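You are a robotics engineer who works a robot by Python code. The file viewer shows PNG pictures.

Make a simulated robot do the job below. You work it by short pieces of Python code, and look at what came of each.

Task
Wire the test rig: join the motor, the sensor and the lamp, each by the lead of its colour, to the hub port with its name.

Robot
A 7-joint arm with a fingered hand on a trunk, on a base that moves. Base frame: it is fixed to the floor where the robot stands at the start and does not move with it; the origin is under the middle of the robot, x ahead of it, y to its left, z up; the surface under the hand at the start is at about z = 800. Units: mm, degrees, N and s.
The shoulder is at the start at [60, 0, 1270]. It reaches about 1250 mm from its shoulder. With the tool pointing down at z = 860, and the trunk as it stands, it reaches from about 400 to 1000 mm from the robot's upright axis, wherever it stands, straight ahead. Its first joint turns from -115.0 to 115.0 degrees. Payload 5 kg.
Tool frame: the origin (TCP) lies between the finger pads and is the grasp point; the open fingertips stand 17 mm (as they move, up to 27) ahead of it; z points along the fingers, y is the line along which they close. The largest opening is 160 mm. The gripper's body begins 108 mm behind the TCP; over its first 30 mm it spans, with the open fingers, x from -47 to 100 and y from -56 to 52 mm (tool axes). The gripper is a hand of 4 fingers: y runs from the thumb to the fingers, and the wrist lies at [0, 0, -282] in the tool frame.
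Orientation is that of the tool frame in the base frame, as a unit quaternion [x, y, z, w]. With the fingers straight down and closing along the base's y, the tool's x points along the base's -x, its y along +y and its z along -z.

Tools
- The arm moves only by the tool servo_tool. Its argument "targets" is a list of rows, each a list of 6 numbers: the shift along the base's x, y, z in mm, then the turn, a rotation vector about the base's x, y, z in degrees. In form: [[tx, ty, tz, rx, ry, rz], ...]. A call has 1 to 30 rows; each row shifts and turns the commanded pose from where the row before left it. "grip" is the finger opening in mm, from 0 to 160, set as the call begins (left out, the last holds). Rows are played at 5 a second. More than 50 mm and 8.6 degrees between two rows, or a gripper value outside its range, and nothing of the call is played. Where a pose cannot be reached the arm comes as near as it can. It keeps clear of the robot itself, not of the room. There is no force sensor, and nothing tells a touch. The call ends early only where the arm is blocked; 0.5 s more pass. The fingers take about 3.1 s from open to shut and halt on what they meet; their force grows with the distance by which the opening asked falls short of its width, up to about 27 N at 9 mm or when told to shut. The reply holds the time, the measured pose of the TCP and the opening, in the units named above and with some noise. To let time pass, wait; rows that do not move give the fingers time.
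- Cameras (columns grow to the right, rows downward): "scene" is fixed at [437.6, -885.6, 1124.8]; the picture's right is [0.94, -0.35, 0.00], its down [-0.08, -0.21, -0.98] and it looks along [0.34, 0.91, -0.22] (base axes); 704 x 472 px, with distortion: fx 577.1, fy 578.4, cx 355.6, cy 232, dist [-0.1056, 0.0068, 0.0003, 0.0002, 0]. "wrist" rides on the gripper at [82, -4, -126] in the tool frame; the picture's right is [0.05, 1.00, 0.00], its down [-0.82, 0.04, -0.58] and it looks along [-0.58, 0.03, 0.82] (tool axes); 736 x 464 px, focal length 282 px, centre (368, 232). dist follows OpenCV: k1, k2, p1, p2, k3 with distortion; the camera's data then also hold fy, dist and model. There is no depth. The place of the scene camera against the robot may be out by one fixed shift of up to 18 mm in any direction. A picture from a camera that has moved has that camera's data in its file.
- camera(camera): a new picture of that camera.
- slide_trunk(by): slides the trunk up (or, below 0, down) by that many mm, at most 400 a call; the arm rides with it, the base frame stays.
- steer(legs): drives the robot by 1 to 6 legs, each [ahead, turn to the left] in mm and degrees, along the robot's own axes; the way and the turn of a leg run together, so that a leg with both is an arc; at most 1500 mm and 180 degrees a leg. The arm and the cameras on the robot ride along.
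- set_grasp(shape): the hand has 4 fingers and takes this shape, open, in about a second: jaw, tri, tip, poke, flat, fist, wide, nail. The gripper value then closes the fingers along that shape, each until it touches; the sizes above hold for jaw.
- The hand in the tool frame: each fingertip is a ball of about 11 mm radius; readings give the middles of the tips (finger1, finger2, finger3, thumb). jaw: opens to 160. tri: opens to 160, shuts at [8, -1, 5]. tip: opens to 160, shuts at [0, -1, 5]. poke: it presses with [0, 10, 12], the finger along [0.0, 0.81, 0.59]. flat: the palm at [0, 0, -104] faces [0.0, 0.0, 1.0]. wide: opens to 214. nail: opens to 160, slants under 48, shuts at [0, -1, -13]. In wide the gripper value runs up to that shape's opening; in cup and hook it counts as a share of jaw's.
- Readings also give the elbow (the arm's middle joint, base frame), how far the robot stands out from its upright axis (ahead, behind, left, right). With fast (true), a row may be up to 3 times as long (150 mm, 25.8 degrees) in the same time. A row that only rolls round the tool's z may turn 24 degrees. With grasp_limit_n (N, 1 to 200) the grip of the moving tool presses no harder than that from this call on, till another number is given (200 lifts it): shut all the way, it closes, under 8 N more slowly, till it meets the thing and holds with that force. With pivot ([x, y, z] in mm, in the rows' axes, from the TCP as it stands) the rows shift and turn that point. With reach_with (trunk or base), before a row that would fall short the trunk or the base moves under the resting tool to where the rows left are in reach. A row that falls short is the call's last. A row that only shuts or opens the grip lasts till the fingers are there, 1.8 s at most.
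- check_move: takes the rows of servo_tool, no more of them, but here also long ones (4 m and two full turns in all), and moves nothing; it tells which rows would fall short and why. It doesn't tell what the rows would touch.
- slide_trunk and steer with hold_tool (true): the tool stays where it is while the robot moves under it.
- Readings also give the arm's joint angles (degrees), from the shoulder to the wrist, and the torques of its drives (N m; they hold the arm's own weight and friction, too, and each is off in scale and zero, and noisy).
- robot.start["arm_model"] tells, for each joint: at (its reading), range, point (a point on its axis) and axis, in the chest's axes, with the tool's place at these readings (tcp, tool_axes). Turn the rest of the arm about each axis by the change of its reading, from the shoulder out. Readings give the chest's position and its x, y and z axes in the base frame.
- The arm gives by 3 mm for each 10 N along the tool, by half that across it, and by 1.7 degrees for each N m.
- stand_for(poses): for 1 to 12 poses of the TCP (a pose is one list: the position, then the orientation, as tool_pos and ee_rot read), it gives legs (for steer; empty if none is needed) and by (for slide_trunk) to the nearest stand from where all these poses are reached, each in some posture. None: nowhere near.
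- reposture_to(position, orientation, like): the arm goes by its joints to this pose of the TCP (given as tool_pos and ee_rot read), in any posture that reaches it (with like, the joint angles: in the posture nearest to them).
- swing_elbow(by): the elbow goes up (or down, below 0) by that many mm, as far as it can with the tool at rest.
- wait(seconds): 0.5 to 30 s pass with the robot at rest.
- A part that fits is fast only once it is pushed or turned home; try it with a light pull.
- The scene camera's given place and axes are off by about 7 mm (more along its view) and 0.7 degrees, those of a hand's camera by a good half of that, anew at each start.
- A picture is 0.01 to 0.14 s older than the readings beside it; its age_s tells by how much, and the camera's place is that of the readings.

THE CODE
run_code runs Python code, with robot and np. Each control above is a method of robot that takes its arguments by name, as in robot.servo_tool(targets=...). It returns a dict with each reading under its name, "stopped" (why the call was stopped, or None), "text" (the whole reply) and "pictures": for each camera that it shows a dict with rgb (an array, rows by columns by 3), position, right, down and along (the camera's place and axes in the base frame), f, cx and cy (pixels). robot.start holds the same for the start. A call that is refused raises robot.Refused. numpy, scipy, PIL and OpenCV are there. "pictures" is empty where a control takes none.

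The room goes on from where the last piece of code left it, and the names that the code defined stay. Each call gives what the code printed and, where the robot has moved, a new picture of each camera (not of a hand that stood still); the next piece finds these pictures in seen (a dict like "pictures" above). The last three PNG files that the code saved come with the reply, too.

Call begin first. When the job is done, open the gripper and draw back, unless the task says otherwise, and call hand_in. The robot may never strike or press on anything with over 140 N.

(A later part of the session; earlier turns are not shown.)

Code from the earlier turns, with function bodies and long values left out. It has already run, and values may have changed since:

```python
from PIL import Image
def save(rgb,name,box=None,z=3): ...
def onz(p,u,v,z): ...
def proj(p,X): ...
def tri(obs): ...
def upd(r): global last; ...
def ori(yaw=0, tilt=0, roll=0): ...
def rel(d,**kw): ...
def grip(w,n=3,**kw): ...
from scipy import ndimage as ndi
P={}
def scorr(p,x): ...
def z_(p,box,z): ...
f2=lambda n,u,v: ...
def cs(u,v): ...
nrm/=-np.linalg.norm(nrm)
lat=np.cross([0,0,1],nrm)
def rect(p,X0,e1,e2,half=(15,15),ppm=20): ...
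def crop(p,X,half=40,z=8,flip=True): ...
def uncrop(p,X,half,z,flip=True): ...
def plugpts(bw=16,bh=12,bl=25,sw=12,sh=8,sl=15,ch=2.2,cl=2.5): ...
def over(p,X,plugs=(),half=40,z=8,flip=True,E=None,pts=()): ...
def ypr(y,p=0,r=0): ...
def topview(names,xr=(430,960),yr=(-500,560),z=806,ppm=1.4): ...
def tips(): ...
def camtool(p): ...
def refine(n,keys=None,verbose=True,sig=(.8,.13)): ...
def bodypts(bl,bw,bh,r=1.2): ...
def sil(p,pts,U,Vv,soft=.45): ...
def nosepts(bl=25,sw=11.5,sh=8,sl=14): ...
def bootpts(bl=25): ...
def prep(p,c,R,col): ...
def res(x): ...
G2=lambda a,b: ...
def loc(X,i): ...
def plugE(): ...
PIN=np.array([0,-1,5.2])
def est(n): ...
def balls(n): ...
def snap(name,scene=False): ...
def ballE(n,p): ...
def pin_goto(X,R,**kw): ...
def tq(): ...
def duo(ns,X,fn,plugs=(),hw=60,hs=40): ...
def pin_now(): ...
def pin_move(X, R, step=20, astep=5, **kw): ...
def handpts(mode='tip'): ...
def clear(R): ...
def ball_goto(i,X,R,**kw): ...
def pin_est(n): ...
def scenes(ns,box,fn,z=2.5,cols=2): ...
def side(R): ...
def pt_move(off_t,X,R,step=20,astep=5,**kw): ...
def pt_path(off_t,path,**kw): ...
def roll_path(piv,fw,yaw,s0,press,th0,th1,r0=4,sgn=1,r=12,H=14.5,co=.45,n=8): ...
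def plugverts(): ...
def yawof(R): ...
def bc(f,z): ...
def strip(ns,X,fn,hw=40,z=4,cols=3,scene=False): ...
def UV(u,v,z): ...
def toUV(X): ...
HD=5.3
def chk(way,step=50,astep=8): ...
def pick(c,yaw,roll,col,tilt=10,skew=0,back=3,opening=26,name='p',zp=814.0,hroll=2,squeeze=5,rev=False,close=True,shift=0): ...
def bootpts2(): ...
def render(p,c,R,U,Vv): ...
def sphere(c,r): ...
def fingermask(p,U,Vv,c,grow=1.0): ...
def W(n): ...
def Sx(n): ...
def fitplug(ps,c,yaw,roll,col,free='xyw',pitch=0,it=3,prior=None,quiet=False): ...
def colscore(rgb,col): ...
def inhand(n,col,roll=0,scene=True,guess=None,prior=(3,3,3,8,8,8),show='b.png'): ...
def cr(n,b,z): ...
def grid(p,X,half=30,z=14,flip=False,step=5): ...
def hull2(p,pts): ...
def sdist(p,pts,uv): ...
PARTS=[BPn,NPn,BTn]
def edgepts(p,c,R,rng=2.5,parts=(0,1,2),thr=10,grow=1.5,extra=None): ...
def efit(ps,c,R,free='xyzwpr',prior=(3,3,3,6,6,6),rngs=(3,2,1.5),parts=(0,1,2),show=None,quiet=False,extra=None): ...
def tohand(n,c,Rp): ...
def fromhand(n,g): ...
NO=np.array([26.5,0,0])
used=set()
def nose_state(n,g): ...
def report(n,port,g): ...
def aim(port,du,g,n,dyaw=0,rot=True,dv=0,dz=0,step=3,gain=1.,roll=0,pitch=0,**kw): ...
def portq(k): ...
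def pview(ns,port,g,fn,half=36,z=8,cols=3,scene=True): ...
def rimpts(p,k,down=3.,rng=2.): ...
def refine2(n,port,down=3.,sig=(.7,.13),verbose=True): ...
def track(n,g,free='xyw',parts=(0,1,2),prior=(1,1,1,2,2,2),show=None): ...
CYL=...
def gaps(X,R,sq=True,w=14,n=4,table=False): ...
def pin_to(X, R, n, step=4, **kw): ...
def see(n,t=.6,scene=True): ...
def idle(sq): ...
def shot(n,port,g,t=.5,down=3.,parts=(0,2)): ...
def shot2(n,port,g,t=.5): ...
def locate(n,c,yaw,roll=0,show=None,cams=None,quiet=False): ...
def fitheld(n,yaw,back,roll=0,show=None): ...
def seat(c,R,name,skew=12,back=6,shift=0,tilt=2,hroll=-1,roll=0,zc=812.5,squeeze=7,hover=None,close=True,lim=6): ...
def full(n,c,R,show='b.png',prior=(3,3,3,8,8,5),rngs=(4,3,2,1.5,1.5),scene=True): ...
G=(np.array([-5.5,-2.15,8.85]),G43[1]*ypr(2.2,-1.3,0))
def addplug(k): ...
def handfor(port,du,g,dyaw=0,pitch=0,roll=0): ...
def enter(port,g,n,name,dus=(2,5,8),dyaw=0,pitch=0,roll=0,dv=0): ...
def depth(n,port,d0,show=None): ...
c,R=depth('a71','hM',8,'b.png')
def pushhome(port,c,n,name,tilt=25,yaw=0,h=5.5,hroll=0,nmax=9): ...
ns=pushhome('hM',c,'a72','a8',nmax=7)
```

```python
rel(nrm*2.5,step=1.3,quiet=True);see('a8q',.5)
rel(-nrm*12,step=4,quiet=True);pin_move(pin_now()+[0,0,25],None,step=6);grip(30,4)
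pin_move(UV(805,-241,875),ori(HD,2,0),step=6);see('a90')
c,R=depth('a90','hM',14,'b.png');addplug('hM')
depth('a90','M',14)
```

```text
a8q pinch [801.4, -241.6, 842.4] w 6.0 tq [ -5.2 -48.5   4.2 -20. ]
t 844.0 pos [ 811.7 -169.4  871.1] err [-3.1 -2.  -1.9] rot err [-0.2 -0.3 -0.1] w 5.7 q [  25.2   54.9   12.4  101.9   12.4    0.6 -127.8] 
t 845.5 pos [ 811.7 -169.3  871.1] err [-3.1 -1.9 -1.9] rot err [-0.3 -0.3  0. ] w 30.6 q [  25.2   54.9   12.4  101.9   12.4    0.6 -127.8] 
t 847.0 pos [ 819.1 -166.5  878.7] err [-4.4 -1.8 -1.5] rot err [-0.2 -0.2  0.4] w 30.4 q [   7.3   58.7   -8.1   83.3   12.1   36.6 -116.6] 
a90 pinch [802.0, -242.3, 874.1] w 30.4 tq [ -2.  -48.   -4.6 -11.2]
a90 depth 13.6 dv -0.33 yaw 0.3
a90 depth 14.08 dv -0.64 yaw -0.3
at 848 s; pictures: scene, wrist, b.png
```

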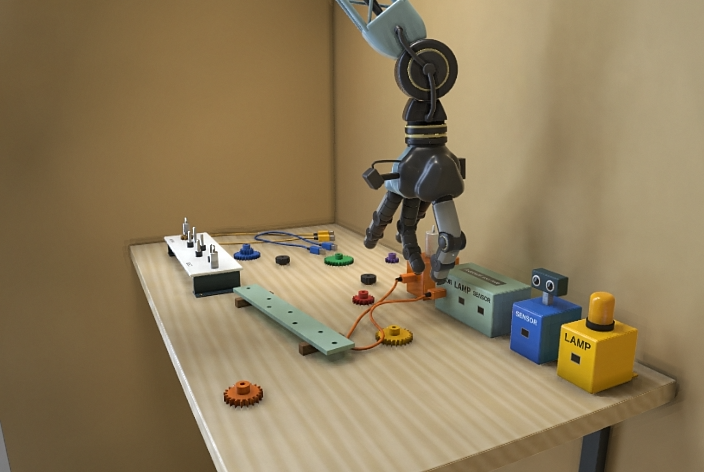

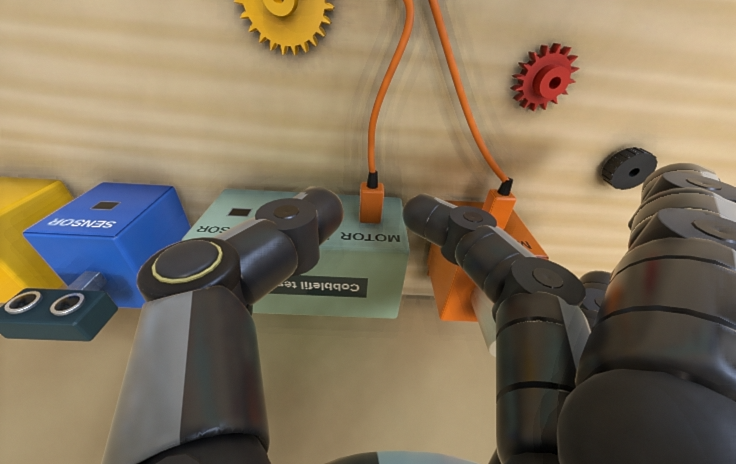

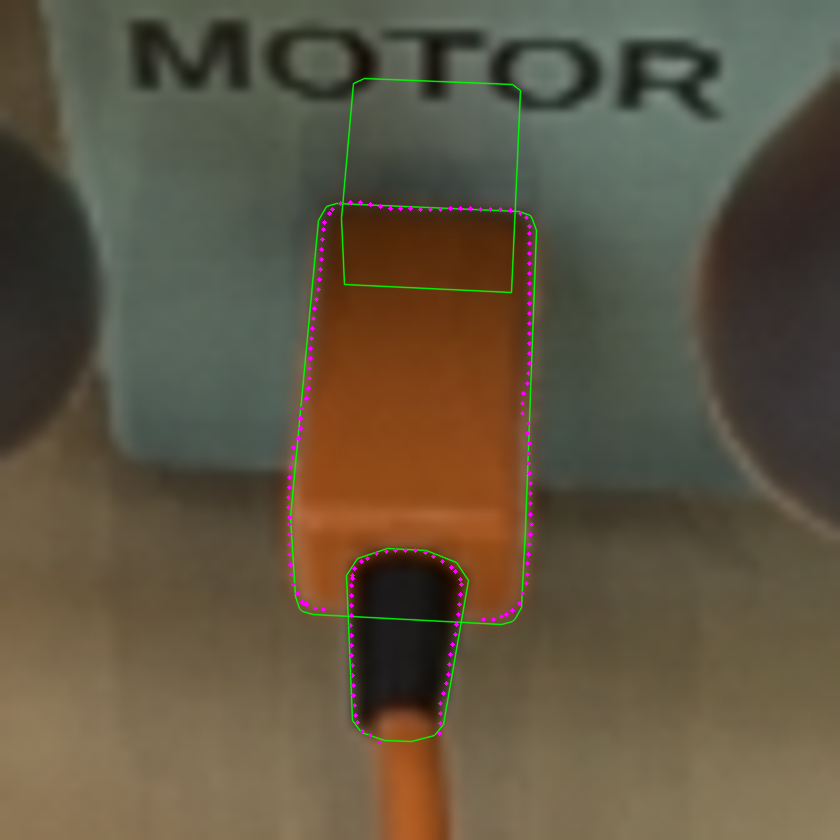

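```python
pin_move(UV(770,-241,980),None,step=20)
Rg=ori(-55,5,4);X=np.array([760,255,900.])
print(chk([(X+[0,0,80]-Rg.apply(PIN),Rg),(X-[0,0,85]-Rg.apply(PIN),Rg)]))
print(gaps(X,Rg,False,30))
pin_move(X+[0,0,80],Rg,step=30,astep=6);see('b10')
pin_move(X,Rg,step=15);see('b11')
save(W('b10')['rgb'][::-1,::-1].copy(),'a.png',z=2)
save(W('b11')['rgb'][::-1,::-1].copy(),'b.png',z=2)
```

```text
t 849.3 pos [ 784.9 -167.5  983. ] err [-3.8  0.4 -2.2] rot err [-0.4 -0.4  0.4] w 30.4 q [   6.3   47.2   -9.9   91.5   11.9   40.  -117.6] 
every row is in reach
fingertips at the last pose, as now bent (base frame): [[840.0, 352.0, 842.0], [779.0, 271.0, 819.0], [874.0, 303.0, 848.0], [735.0, 240.0, 817.0]]
None
[(39.7, 'iF', 'wall'), (47.4, 'iFd', 'wall'), (66.8, 'iFp', 'wall'), (69.0, 'iR', 'wall')]
t 852.8 pos [756.8 256.5 984.4] err [-3.5  0.8 -0.8] rot err [-0.5 -0.2  0.3] w 30.4 q [-42.   49.5 -29.2  94.2  28.4  38.4 -34.3] 
b10 pinch [776.9, 182.7, 979.5] w 30.4 tq [ -2.4 -42.4  -9.1 -12.1]
t 855.2 pos [755.3 254.3 902.6] err [-5.  -1.4 -2.6] rot err [-0.6 -0.1  0.3] w 30.4 q [-39.6  55.8 -25.7  93.5  31.3  32.5 -36.2] 
b11 pinch [776.2, 183.1, 899.8] w 30.4 tq [ -2.1 -43.6  -9.2  -9.2]
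at 856 s; pictures: scene, wrist, a.png, b.png
```

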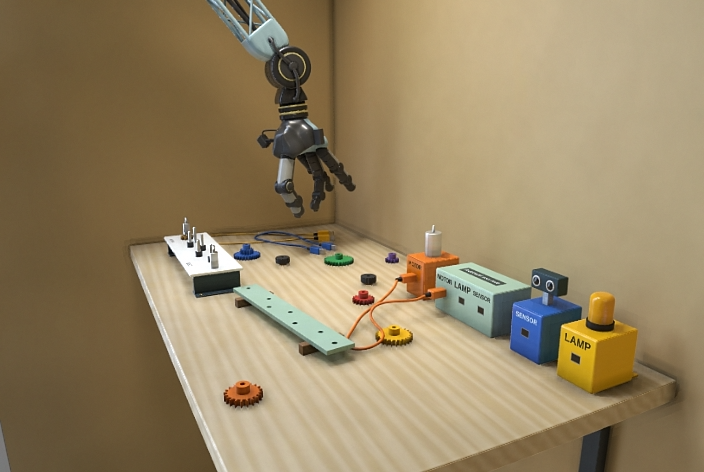

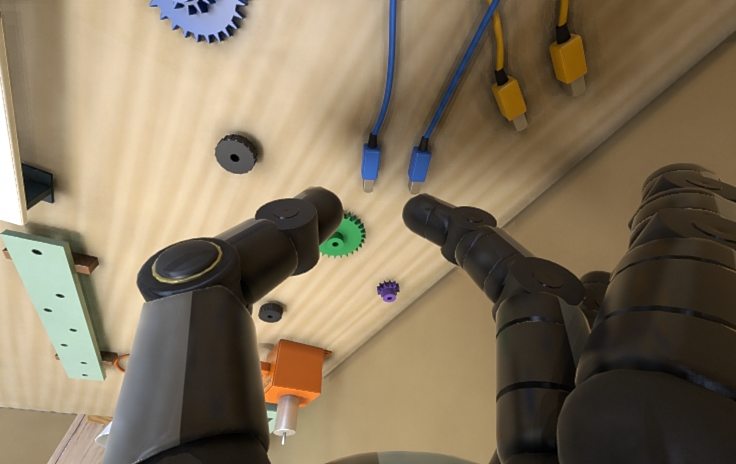

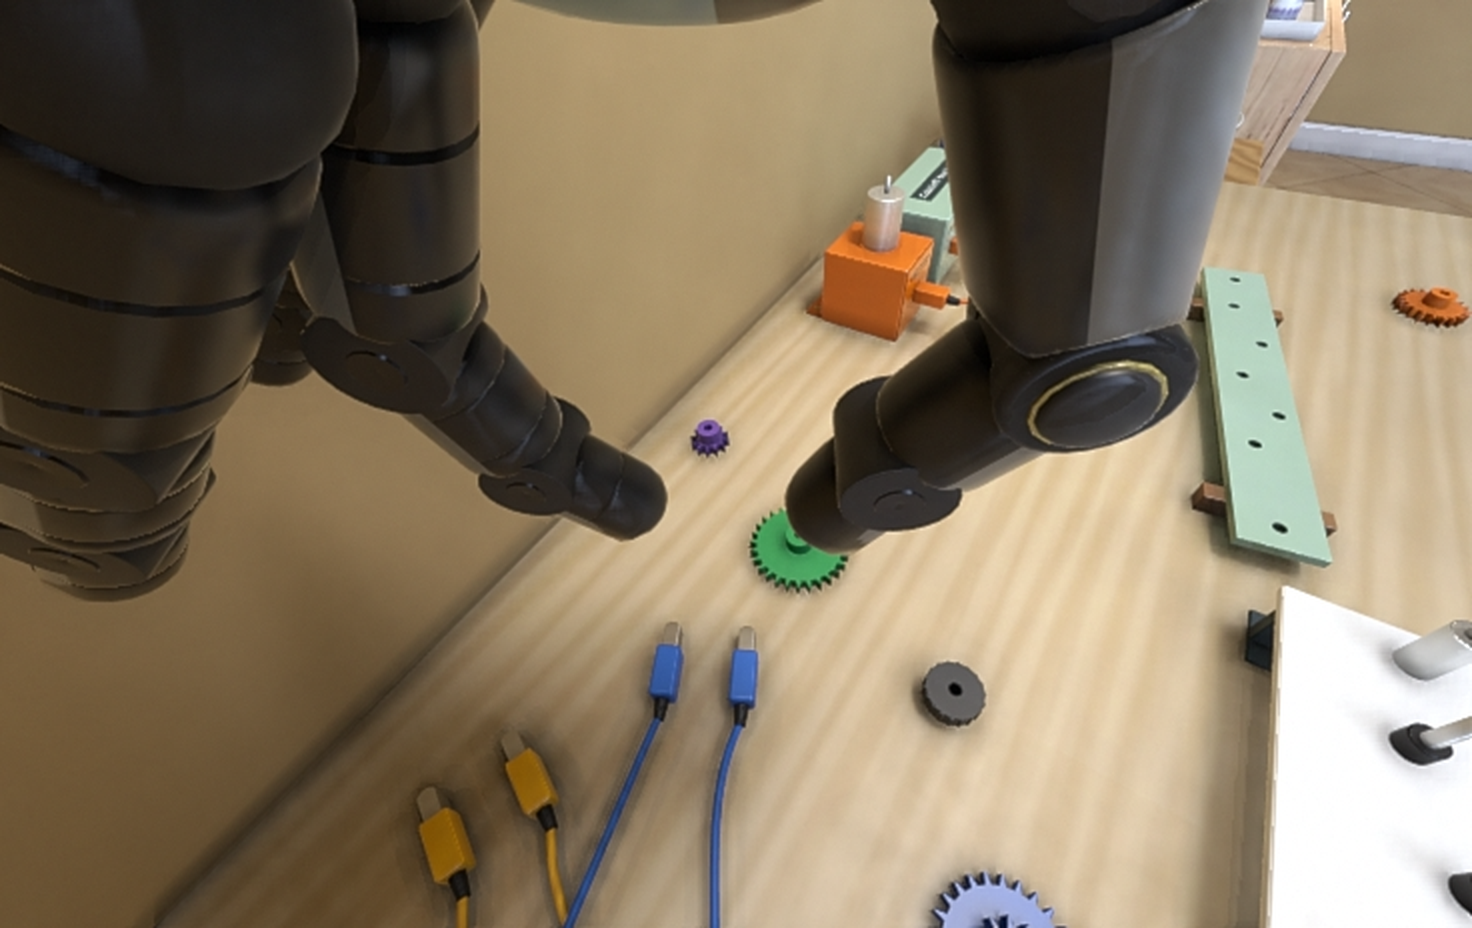

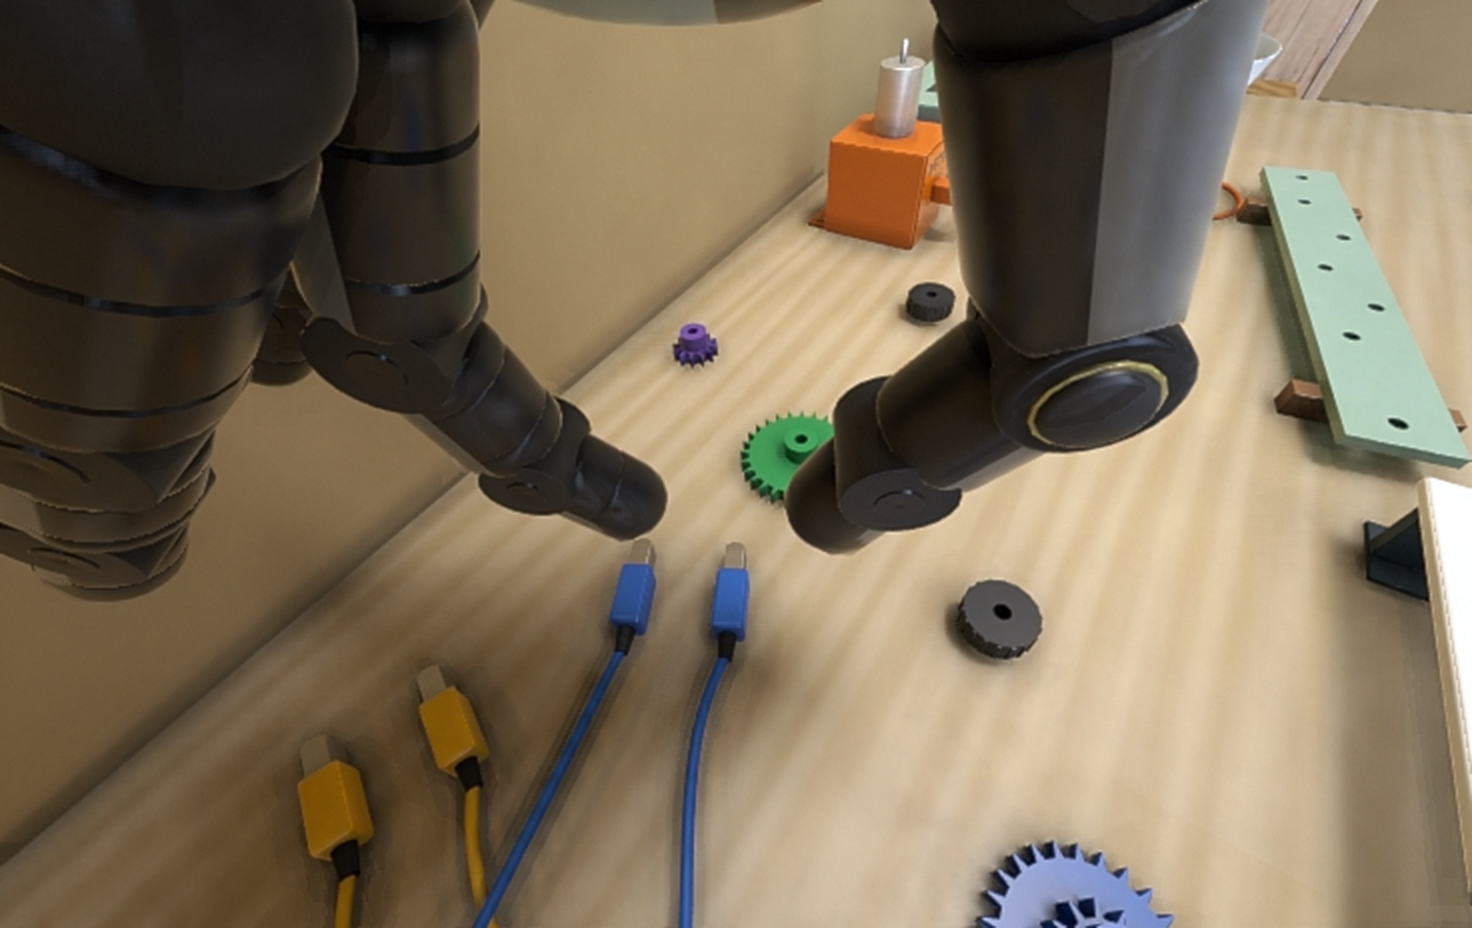

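```python
p=W('b11');COL='b'
cb1,Rb1=locate('b11',onz(p,371,161,810.3),-58,90,'a.png')
cb2,Rb2=locate('b11',onz(p,420,164,810.3),-62,90)
COL='y'
cy1,Ry1=locate('b11',onz(p,508,98,810.3),-18,90,'b.png')
cy2,Ry2=locate('b11',onz(p,568,59,810.3),-18,90)
COL='b'
for k,c,R in[('b2',cb2,Rb2),('y1',cy1,Ry1),('y2',cy2,Ry2)]:
    for j,s in enumerate((-12,0,12,22)):
        q=toUV(c+R.apply([s,0,0]));CYL['pl%s%d'%(k,j)]=(q[0],q[1],7,817.6)
X=cb1-side(Rb1)[0]*2;X[2]=816
for dy in(-6,-3,0,3):
  for hr in(2,4,6): print(dy,hr,gaps(X,ori(yawof(Rb1)+dy,3,hr),True,22,n=3))
```

```text
efit uv [790.5, 172.07, 810.3] ypr [-57.0, 0.0, 90.0] n [161] med 0.23
efit uv [826.09, 190.56, 810.3] ypr [-56.8, 0.0, 90.0] n [151] med 0.19
efit uv [848.29, 264.45, 810.3] ypr [-15.4, 0.0, 90.0] n [183] med 0.11
efit uv [862.53, 302.02, 810.3] ypr [-15.3, 0.0, 90.0] n [202] med 0.15
-6 2 [(0.9, 'f', 'plb21'), (2.3, 'iR', 'ply13'), (4.0, 'fD', 'plb21')]
-6 4 [(1.0, 'f', 'plb21'), (3.4, 'iR', 'ply13'), (4.6, 'f', 'plb22')]
-6 6 [(1.1, 'f', 'plb21'), (4.7, 'f', 'plb22'), (4.8, 'f', 'plb20')]
-3 2 [(-1.2, 'iR', 'ply13'), (0.4, 'iRm', 'ply13'), (0.9, 'f', 'plb21')]
-3 4 [(0.4, 'iR', 'ply13'), (0.9, 'f', 'plb21'), (3.6, 'iR', 'ply12')]
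-3 6 [(1.0, 'f', 'plb21'), (2.7, 'iR', 'ply13'), (4.1, 'f', 'plb20')]
0 2 [(-3.1, 'iR', 'ply13'), (-1.9, 'iR', 'ply12'), (-1.1, 'iRm', 'ply13')]
0 4 [(-1.2, 'iR', 'ply13'), (-0.2, 'iR', 'ply12'), (1.0, 'f', 'plb21')]
0 6 [(1.1, 'f', 'plb21'), (1.5, 'iR', 'ply13'), (2.1, 'iR', 'ply12')]
3 2 [(-5.2, 'iR', 'ply12'), (-3.0, 'iR', 'ply13'), (-1.1, 'iRm', 'ply13')]
3 4 [(-2.8, 'iR', 'ply12'), (-1.1, 'iR', 'ply13'), (1.2, 'f', 'plb21')]
3 6 [(0.2, 'iR', 'ply12'), (1.3, 'f', 'plb21'), (1.6, 'iR', 'ply13')]
at 856 s; pictures: a.png, b.png
```

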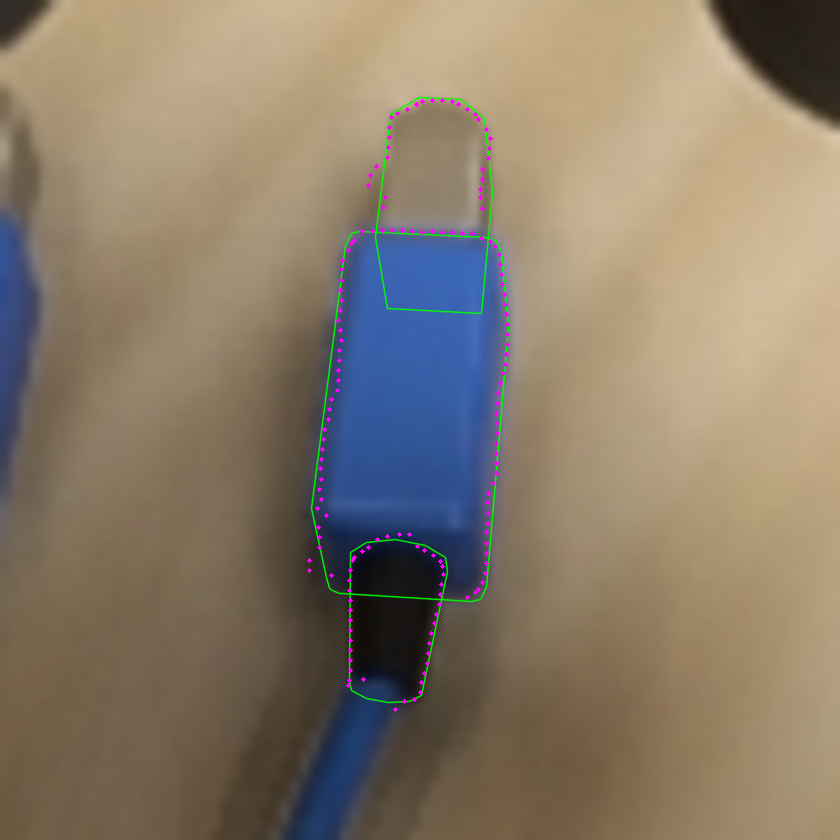

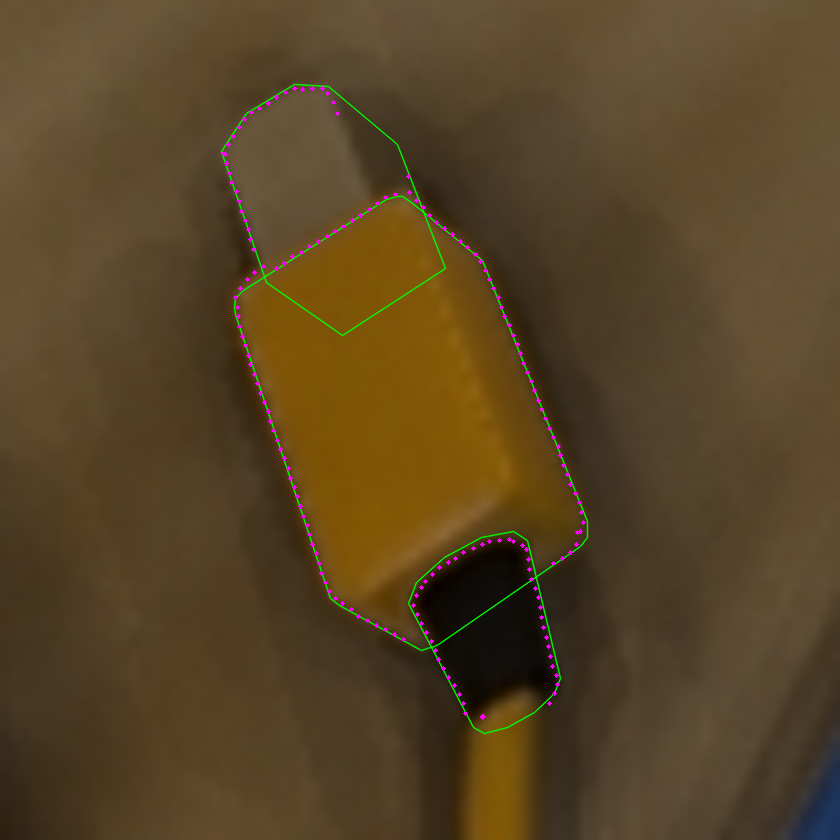

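```python
Rg=ori(yawof(Rb1)-9,3,3.5);X=cb1-side(Rb1)[0]*2;X[2]=845
pin_to(X,Rg,'b11',step=10,grip=23);see('b12')
cb1,Rb1=locate('b12',cb1,yawof(Rb1),90)
G=seat(cb1,Rb1,'b2',skew=-9,back=2,shift=-.5,tilt=3,hroll=3.5,roll=90,zc=815.5,hover='b12',squeeze=5,lim=12)
duo(['b22','b23'],None,'a.png',hw=80)
```

```text
t 857.4 pos [771.1 247.  849.2] err [-3.6 -0.5 -1.3] rot err [-0.6  0.2  0.1] w 24.3 q [-37.4  62.1 -25.6  88.1  35.4  34.3 -28.5] 
b12 pinch [791.3, 174.1, 844.8] w 24.3 tq [ -1.5 -45.9 -10.1 -10.6]
efit uv [790.5, 172.58, 810.3] ypr [-56.8, 0.0, 90.0] n [207] med 0.18
gaps [(2.9, 'fD', 'plb21'), (3.2, 'fD', 'plb22'), (4.5, 'fD', 'plb20')]
t 859.5 pos [769.  246.  823.8] err [-3.5 -1.3 -2.9] rot err [-0.5  0.1 -0.1] w 24.3 q [-37.2  64.  -25.   87.8  36.7  32.8 -29.4] 
b21 pinch [789.2, 174.5, 822.0] w 24.3 tq [ -2.  -47.  -10.1  -9.5]
efit uv [791.44, 172.55, 810.3] ypr [-57.1, 0.0, 90.0] n [217] med 0.19
t 861.2 pos [770.5 244.7 820.3] err [-2.9 -2.3  0.1] rot err [-0.6  0.4 -0.1] w 24.6 q [-36.9  64.5 -24.9  87.3  36.6  32.8 -29.4] 
b22 pinch [789.8, 173.1, 817.4] w 23.6 tq [ -2.  -43.1  -8.4  -7.6]
efit uv [791.18, 172.59, 810.3] ypr [-56.9, 0.0, 90.0] n [223] med 0.23
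pinch in plug [-1.1  7.1  1. ]
t 863.8 pos [770.1 244.7 819.8] err [-3.3 -2.3 -0.4] rot err [-0.6  0.4 -0.1] w 12.3 q [-36.9  64.5 -24.8  87.3  36.6  32.8 -29.4] 
b23 pinch [788.7, 172.4, 815.9] w 12.3 tq [ -2.5 -45.4  -9.7 -10.7]
[[29.3, 98.8, 3.5], [0.0, 14.0, 5.5], [-30.1, 99.1, 3.3], [0.1, -17.1, 3.0]]
efit uv [789.3, 171.56, 810.3] ypr [-60.3, 0.0, 90.0] n [155] med 0.14
pinch in plug [-1.   5.6  0.2] skew -5.7 balls z [816.3 817.2]
at 865 s; pictures: scene, wrist, b.png, a.png
```

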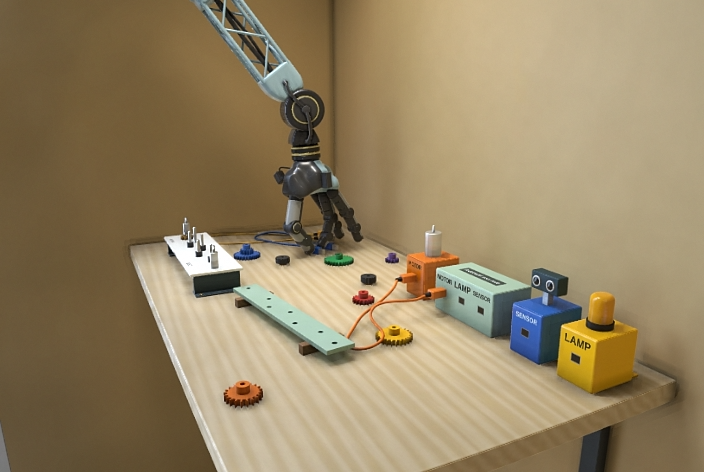

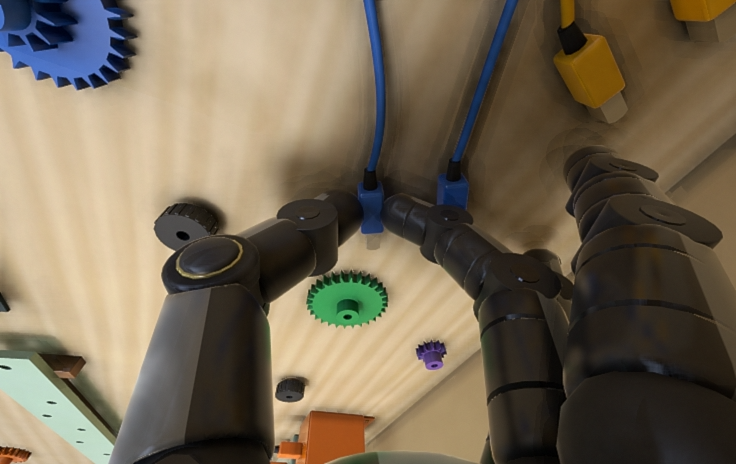

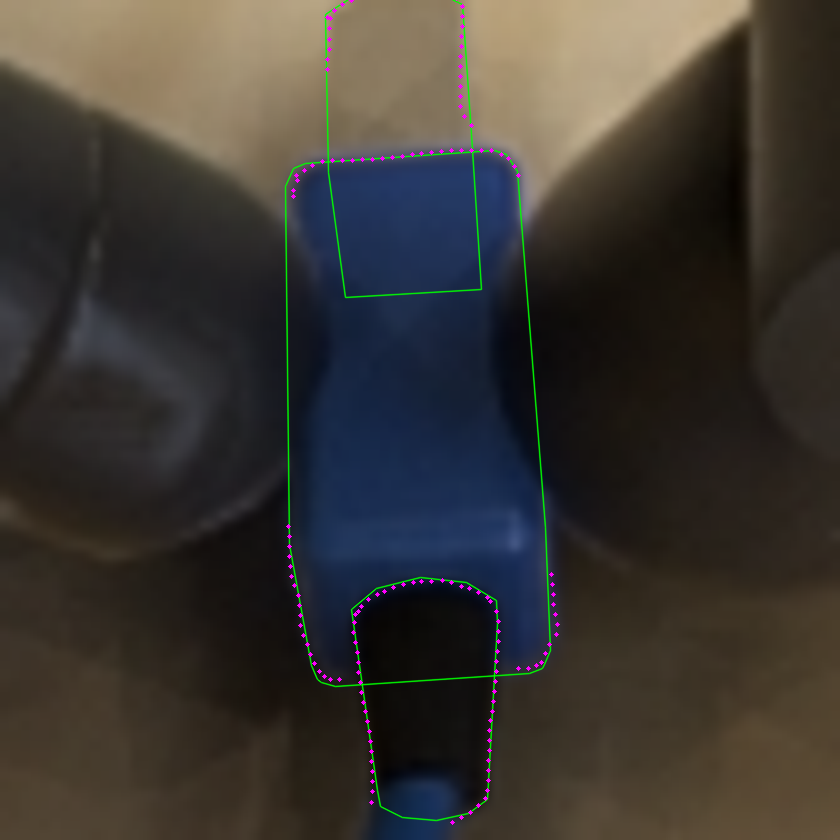

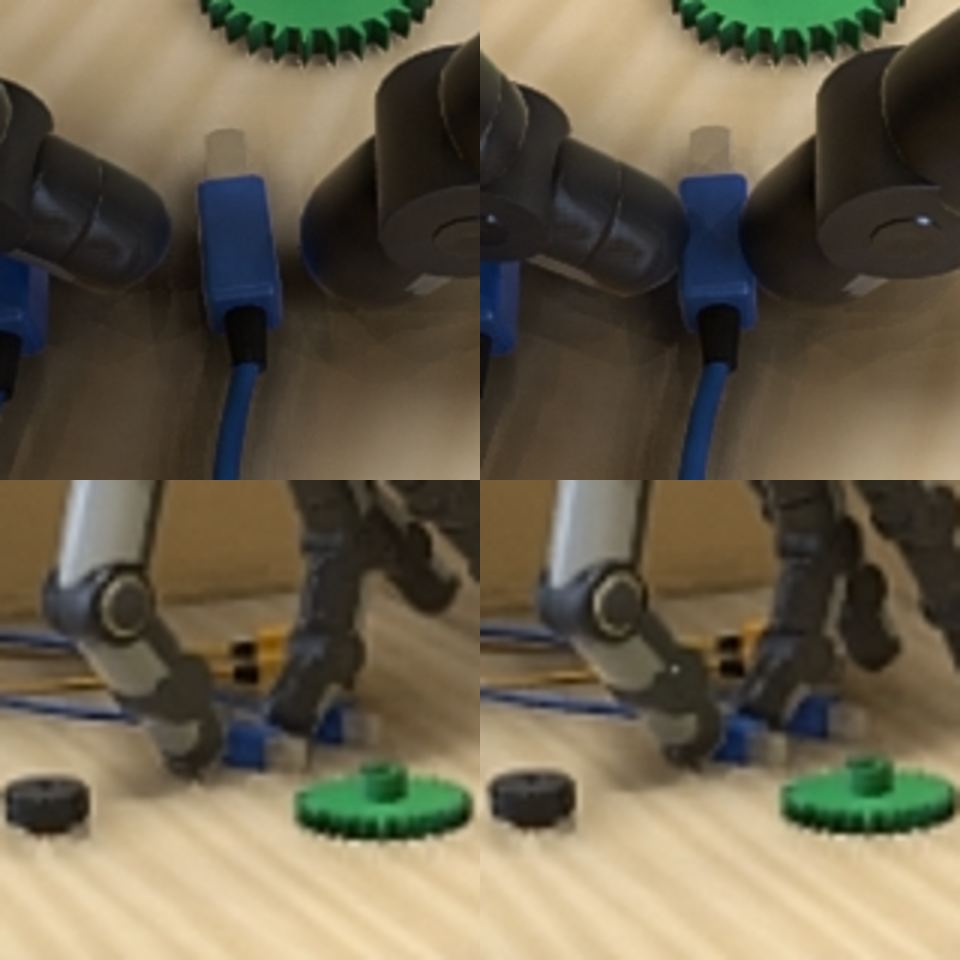

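```python
for k in [k for k in CYL if k.startswith('plb2')]: del CYL[k]
Rg=ori(-66,3,2)
print(chk([(UV(780,230,1100)-Rg.apply(PIN),Rg),(UV(790,220,1400)-Rg.apply(PIN),Rg)]))
pin_move(pin_now()+[0,0,20],None,step=5);see('b24',.5)
pin_move(UV(780,215,950),Rg,step=15);see('b25',.5)
pin_move(UV(785,235,1100),Rg,step=15);see('b26',.5)
pin_move(UV(790,235,1220),Rg,step=15);see('b27',.5)
scenes(['b24','b25','b26','b27'],(220,60,400,280),'a.png',z=2.6,cols=4)
```

```text
every row is in reach
fingertips at the last pose, as now bent (base frame): [[843.0, 360.0, 1406.0], [778.0, 298.0, 1403.0], [867.0, 306.0, 1410.0], [749.0, 286.0, 1404.0]]
None
t 866.2 pos [769.2 247.9 837.4] err [-4.2  0.9 -2.8] rot err [-0.5  0.1 -0.1] w 11.9 q [-37.3  62.9 -25.3  88.2  36.   33.3 -29. ] 
b24 pinch [789.4, 174.0, 833.9] w 11.9 tq [ -3.4 -46.  -10.3 -10. ]
t 869.1 pos [755.  286.4 953.8] err [-2.4 -0.3 -1.4] rot err [-0.3  0.   0.1] w 11.9 q [-43.7  54.3 -30.4  89.6  31.6  42.7 -22.9] 
b25 pinch [778.0, 214.3, 948.8] w 11.9 tq [ -1.8 -44.1 -10.3 -12.7]
t 872.7 pos [ 756.7  308.1 1101.5] err [-3.9  1.  -3.7] rot err [-0.3  0.   0.1] w 11.4 q [-48.1  45.6 -36.   86.   26.5  55.2 -17.9] 
b26 pinch [782.5, 237.6, 1098.8] w 10.7 tq [ -2.3 -42.8  -9.5 -14.2]
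t 875.9 pos [ 763.   308.1 1221.6] err [-2.6  0.6 -3.6] rot err [-0.3  0.   0.1] w 11.1 q [-49.1  40.3 -39.6  79.5  23.2  66.6 -16. ] 
b27 pinch [788.7, 234.7, 1217.2] w 11.1 tq [ -3.2 -40.8  -9.6 -15.6]
at 878 s; pictures: scene, wrist, a.png
```

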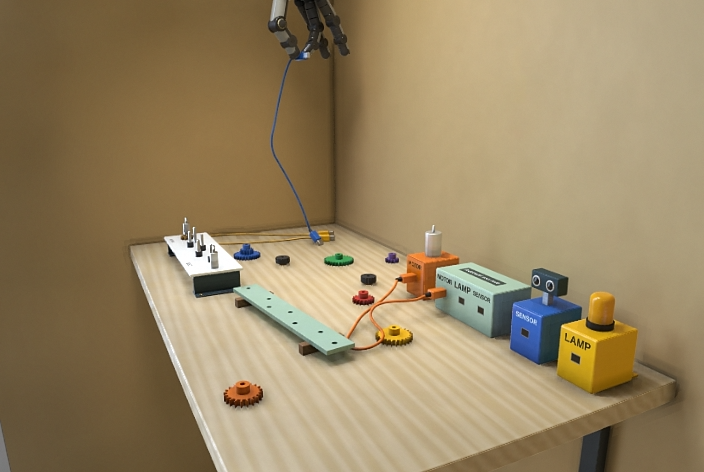

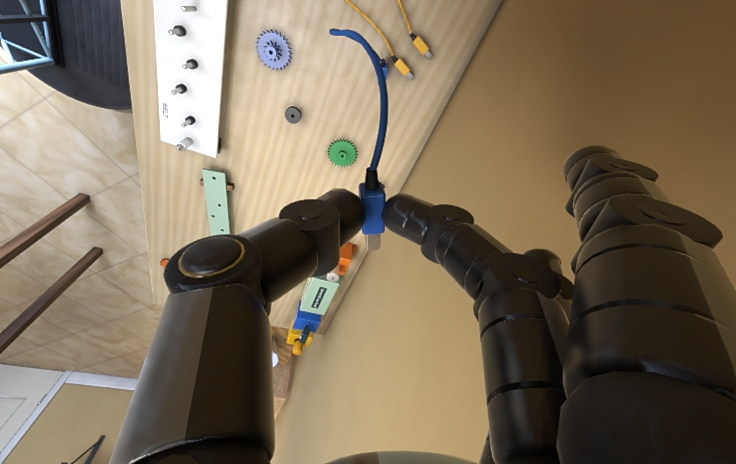

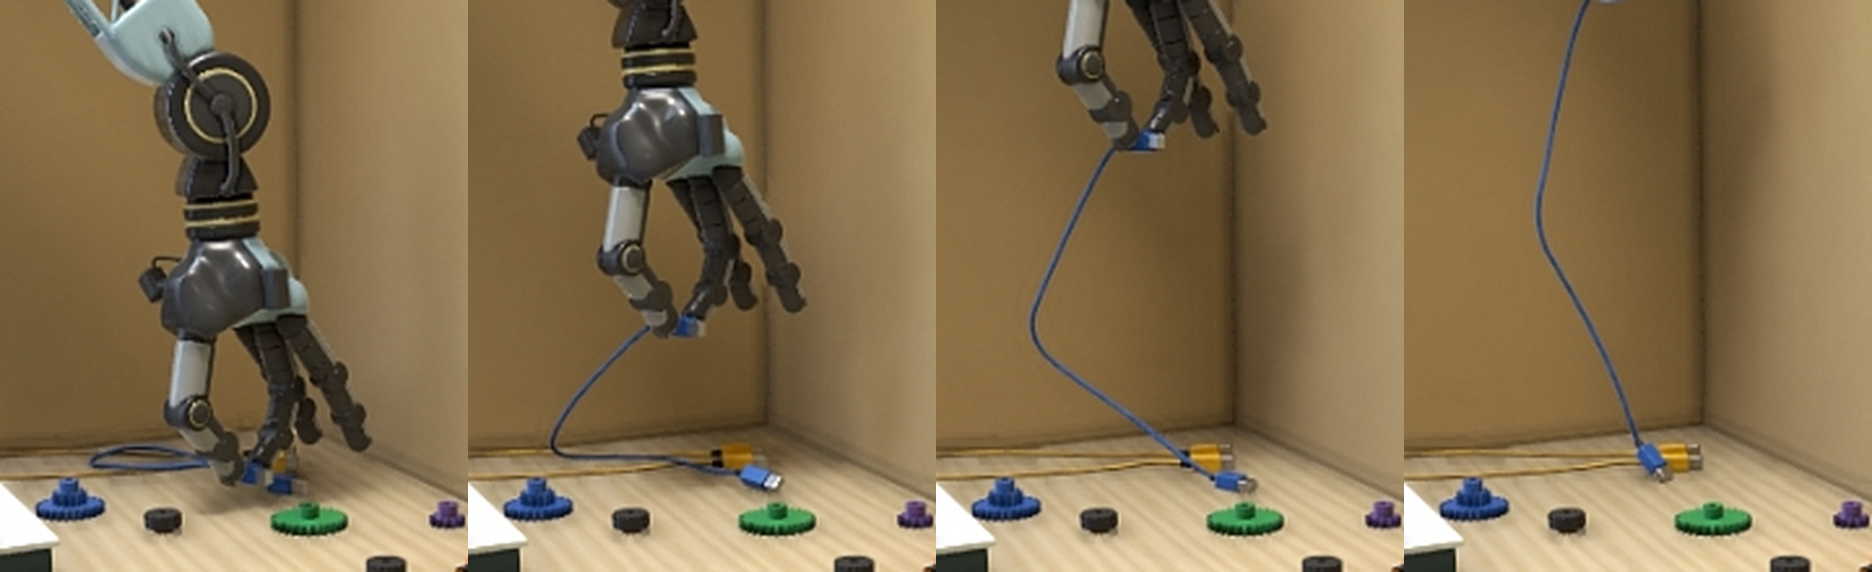

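```python
pin_move(UV(790,225,1290),None,step=8);see('b28',.8)
pin_move(UV(780,215,1375),None,step=10);see('b29',.8)
Rg=ori(-30,3,2)
print(chk([(UV(690,-100,1375)-Rg.apply(PIN),Rg),(UV(670,-470,1375)-Rg.apply(PIN),Rg)]))
pin_move(UV(700,-100,1375),Rg,step=14,astep=3)
pin_move(UV(670,-470,1375),Rg,step=14,astep=3);see('b30',2.)
pin_move(UV(670,-470,1300),Rg,step=8);see('b31',2.);see('b32',.5)
scenes(['b28','b29'],(260,160,380,280),'a.png',z=4,cols=2)
scenes(['b31','b32'],(390,300,510,420),'b.png',z=6,cols=2)
```

```text
t 880.3 pos [ 763.   297.8 1292.3] err [-3.5  0.2 -2.9] rot err [-0.5 -0.2  0.2] w 11.0 q [-49.   37.5 -41.5  75.3  21.7  73.3 -15.7] 
b28 pinch [787.8, 225.4, 1287.3] w 10.4 tq [ -1.7 -39.  -10.4 -16.1]
t 884.9 pos [ 755.   287.2 1375.6] err [-2.4  0.5 -4.6] rot err [-0.5 -0.   0.2] w 10.4 q [-48.   34.  -41.6  69.7  19.   81.3 -14.5] 
b29 pinch [778.6, 215.9, 1372.5] w 10.4 tq [ -2.1 -38.2  -8.9 -16. ]
every row is in reach
fingertips at the last pose, as now bent (base frame): [[732.0, -303.0, 1381.0], [716.0, -392.0, 1377.0], [784.0, -333.0, 1384.0], [700.0, -419.0, 1379.0]]
None
t 891.4 pos [ 705.4  -34.5 1376.9] err [-1.  -0.4 -3.3] rot err [-0.3 -0.5  0.2] w 11.3 q [-28.1  18.4 -40.2  90.7  13.1  71.4 -74.1] 
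t 897.7 pos [ 709.9 -403.5 1376.5] err [-0.8  1.8 -3.7] rot err [-0.3 -0.4  0.2] w 11.3 q [   9.6   34.6  -40.3   68.1   24.6   81.7 -107.1] 
b30 pinch [670.8, -469.2, 1373.8] w 11.3 tq [ -2.6 -37.9  -9.5 -15.7]
t 904.3 pos [ 710.5 -404.5 1301.9] err [-0.2  0.8 -3.3] rot err [-0.4 -0.5  0.1] w 11.3 q [   8.4   36.   -39.7   75.7   25.8   73.4 -109. ] 
b31 pinch [670.9, -468.2, 1297.7] w 11.3 tq [ -1.  -38.8  -9.  -15.1]
b32 pinch [670.8, -468.2, 1297.7] w 11.3 tq [ -1.3 -38.3  -9.2 -16. ]
at 907 s; pictures: scene, wrist, a.png, b.png
```

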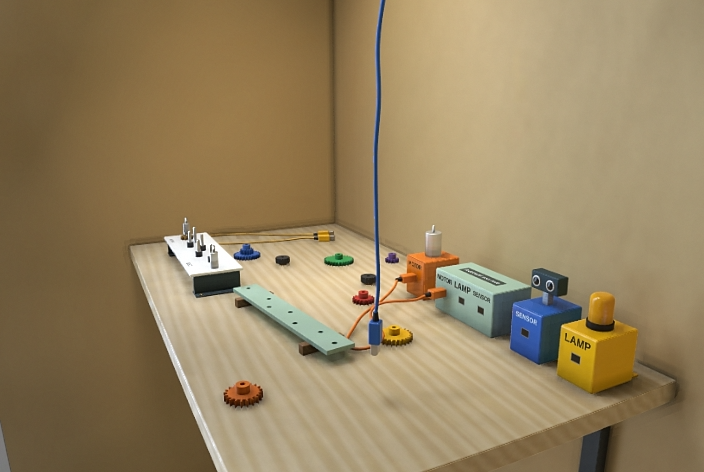

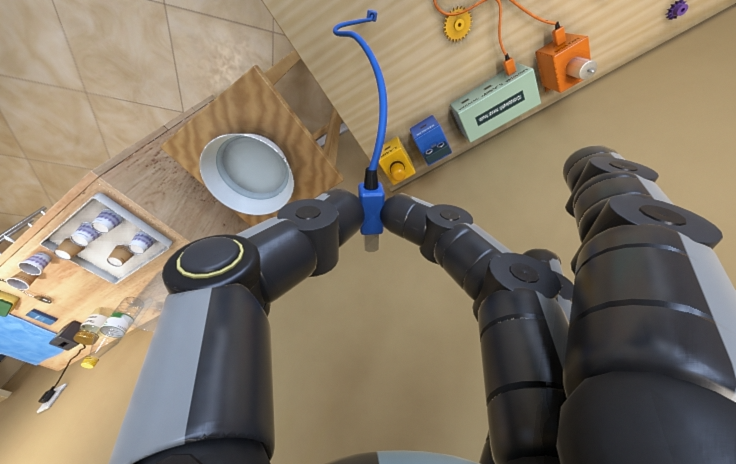

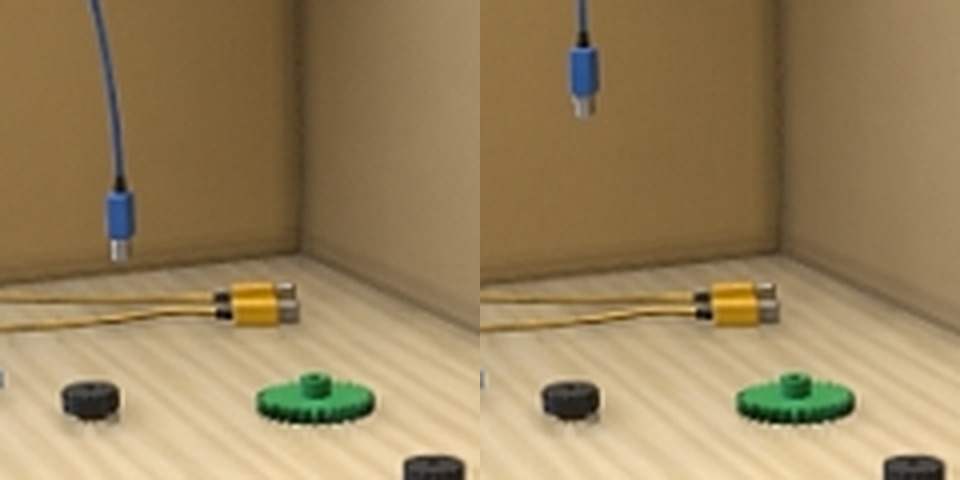

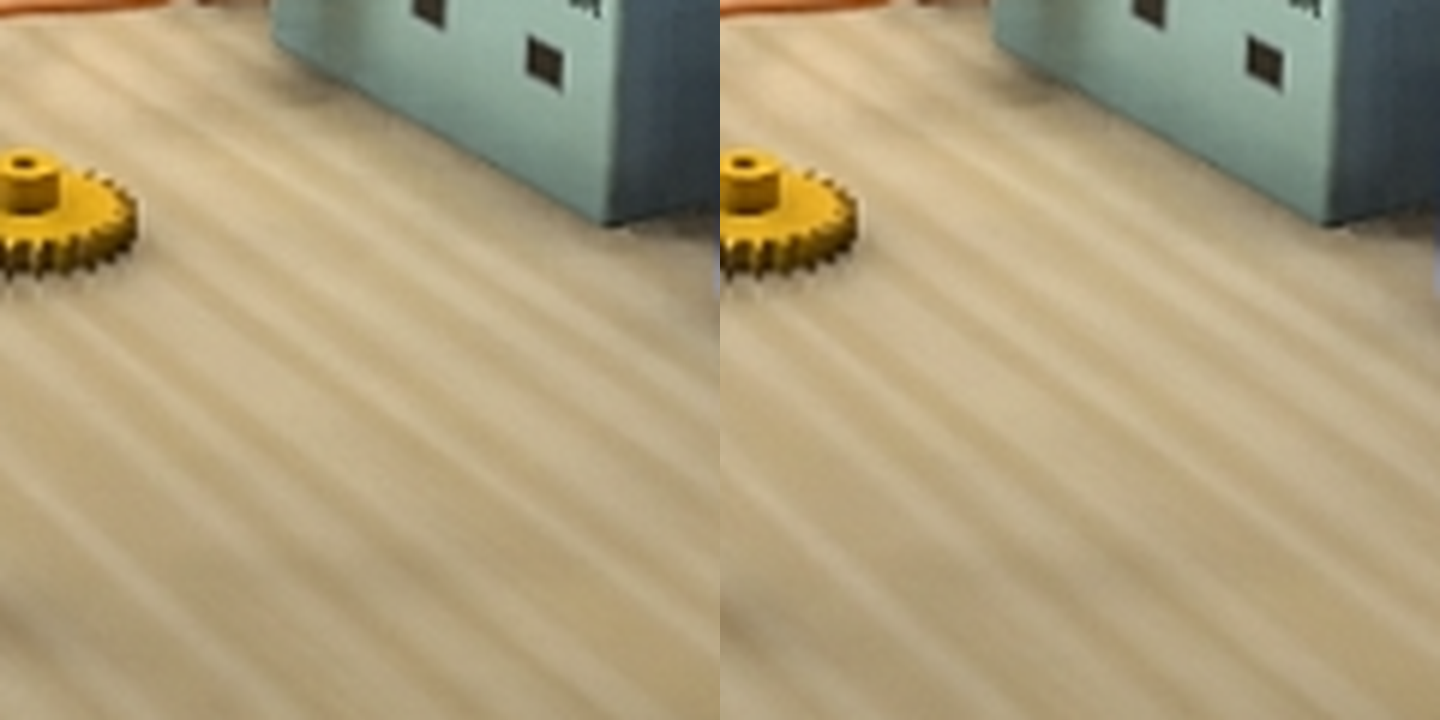

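```python
def hangfit(n,ps_,pw,show='a.png'):
    X,r=tri([(Sx(n),*ps_),(W(n),*pw)]);print('tri',toUV(X),r)
    best=[]
    for f in range(0,180,20):
        c,R=efit([Sx(n),W(n)],X,ypr(f,89,0),'xyzw',prior=(5,5,5,15,15,15),rngs=(3,2,1.5),quiet=True)
        E=[edgepts(p,c,R,1.5) for p in(Sx(n),W(n))]
        d=np.concatenate([sdist(p,c+R.apply(PARTS[k]),e[e[:,0]==k,1:]) for p,e in zip((Sx(n),W(n)),E) for k in range(3) if (e[:,0]==k).any()])
        nz=R.apply([0,0,1]);best.append((round(float(np.mean(np.minimum(d**2,.6))),3),len(d),round(float(np.degrees(np.arctan2(nz[1],nz[0]))%180)),c,R))
    best.sort(key=lambda b:b[0]);print([b[:3] for b in best])
    c,R=best[0][3:];print('centre',toUV(c),'nose z',c[2]-26.5)
    Image.fromarray(np.hstack([over(Sx(n),c,(),30,12,False),over(Sx(n),c,[(c,R)],30,12,False),over(W(n),c,[(c,R)],12,30)])).save(show)
    return c,R
c,R=hangfit('b32',(375.5,333),(372,16))
```

```text
tri [ 621.8 -415.3  875.7] [0.6, 0.6]
[(0.189, 173, 148), (0.189, 173, 148), (0.211, 172, 165), (0.219, 165, 165), (0.221, 165, 165), (0.227, 167, 68), (0.235, 168, 66), (0.237, 170, 66), (0.237, 168, 66)]
centre [ 620.5 -416.   878.3] nose z 851.8366105829485
at 907 s; pictures: none, as the robot has not moved
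```

```python
n='b32'
Image.fromarray(np.hstack([over(Sx(n),c,(),30,10,False),over(Sx(n),c,[(c,R)],30,10,False),over(W(n),c,(),12,25)])).save('c.png')
import os;print(os.path.abspath('c.png'))
```

```text
/workdir/runs/start0/c.png
at 907 s; pictures: c.png
```

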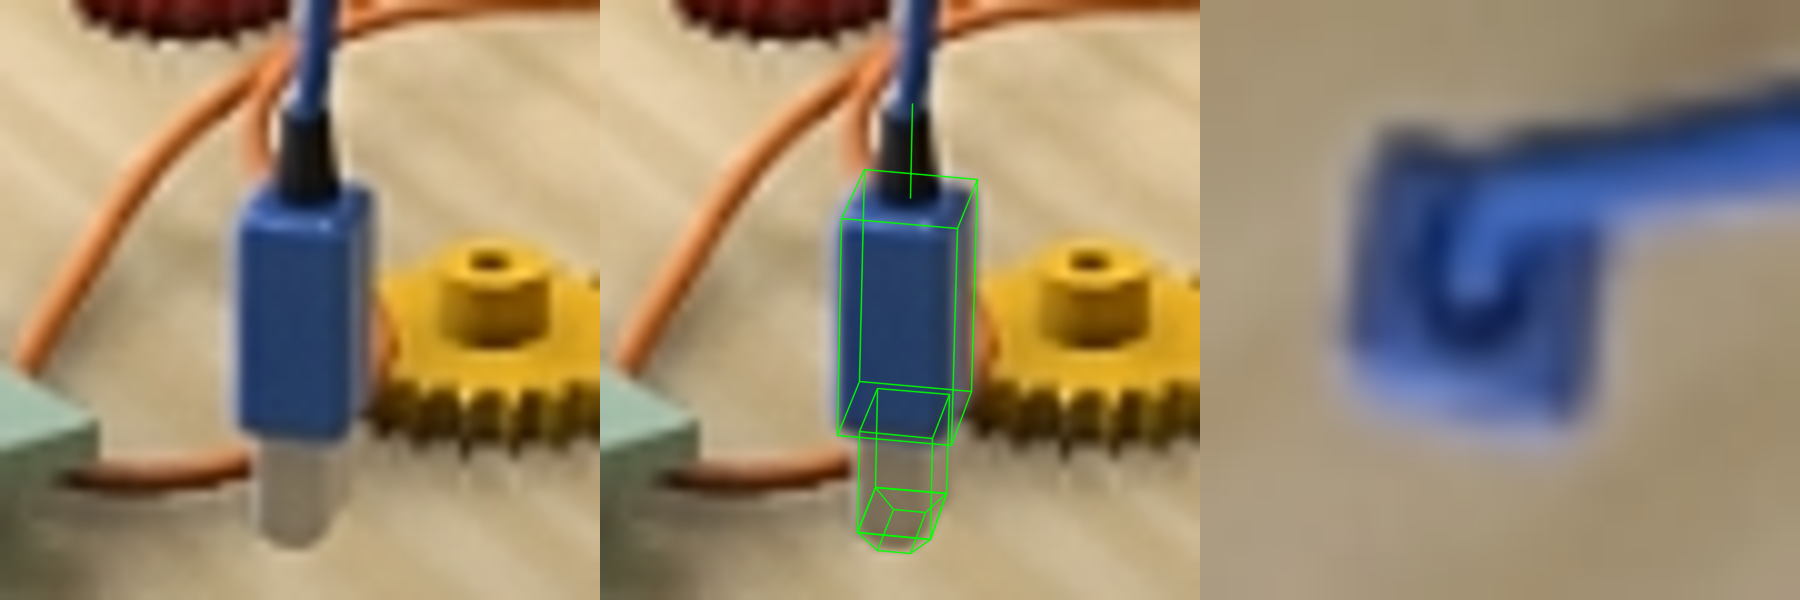

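```python
pin_move(UV(815,-545,1285),None,step=8);see('b33',2.)
p=Sx('b33');g=UV(765,-492,865);print(proj(p,g),proj(W('b33'),g))
X0=pin_now();d=np.array([np.cos(np.radians(148)),np.sin(np.radians(148)),0])
def findblue(n,g):
    p=Sx(n);u,v=np.round(proj(p,g)).astype(int);a=p['rgb'][v-22:v+22,u-40:u+40];m=colscore(a,COL)>.8
    m=ndi.binary_opening(m,np.ones((6,6)));lab,k=ndi.label(m);return [np.round(np.array(ndi.center_of_mass(lab==i))[::-1]+[u-40,v-22],1) for i in range(1,k+1)]
print(findblue('b33',g))
save(W('b33')['rgb'],'a.png',(300,0,440,100),6)
```

```text
t 912.1 pos [ 860.5 -465.1 1286.6] err [-1.5  1.5 -3.6] rot err [-0.4 -0.5  0.1] w 11.3 q [ 23.8  61.6 -33.7  25.1  31.8  93.6 -97.3] 
b33 pinch [815.8, -544.4, 1281.9] w 11.3 tq [ -2.6 -51.9  -5.8 -14.1]
[524.4 342.7] [371.3  14.1]
[array([530.8, 341.2])]
at 916 s; pictures: scene, wrist, a.png
```

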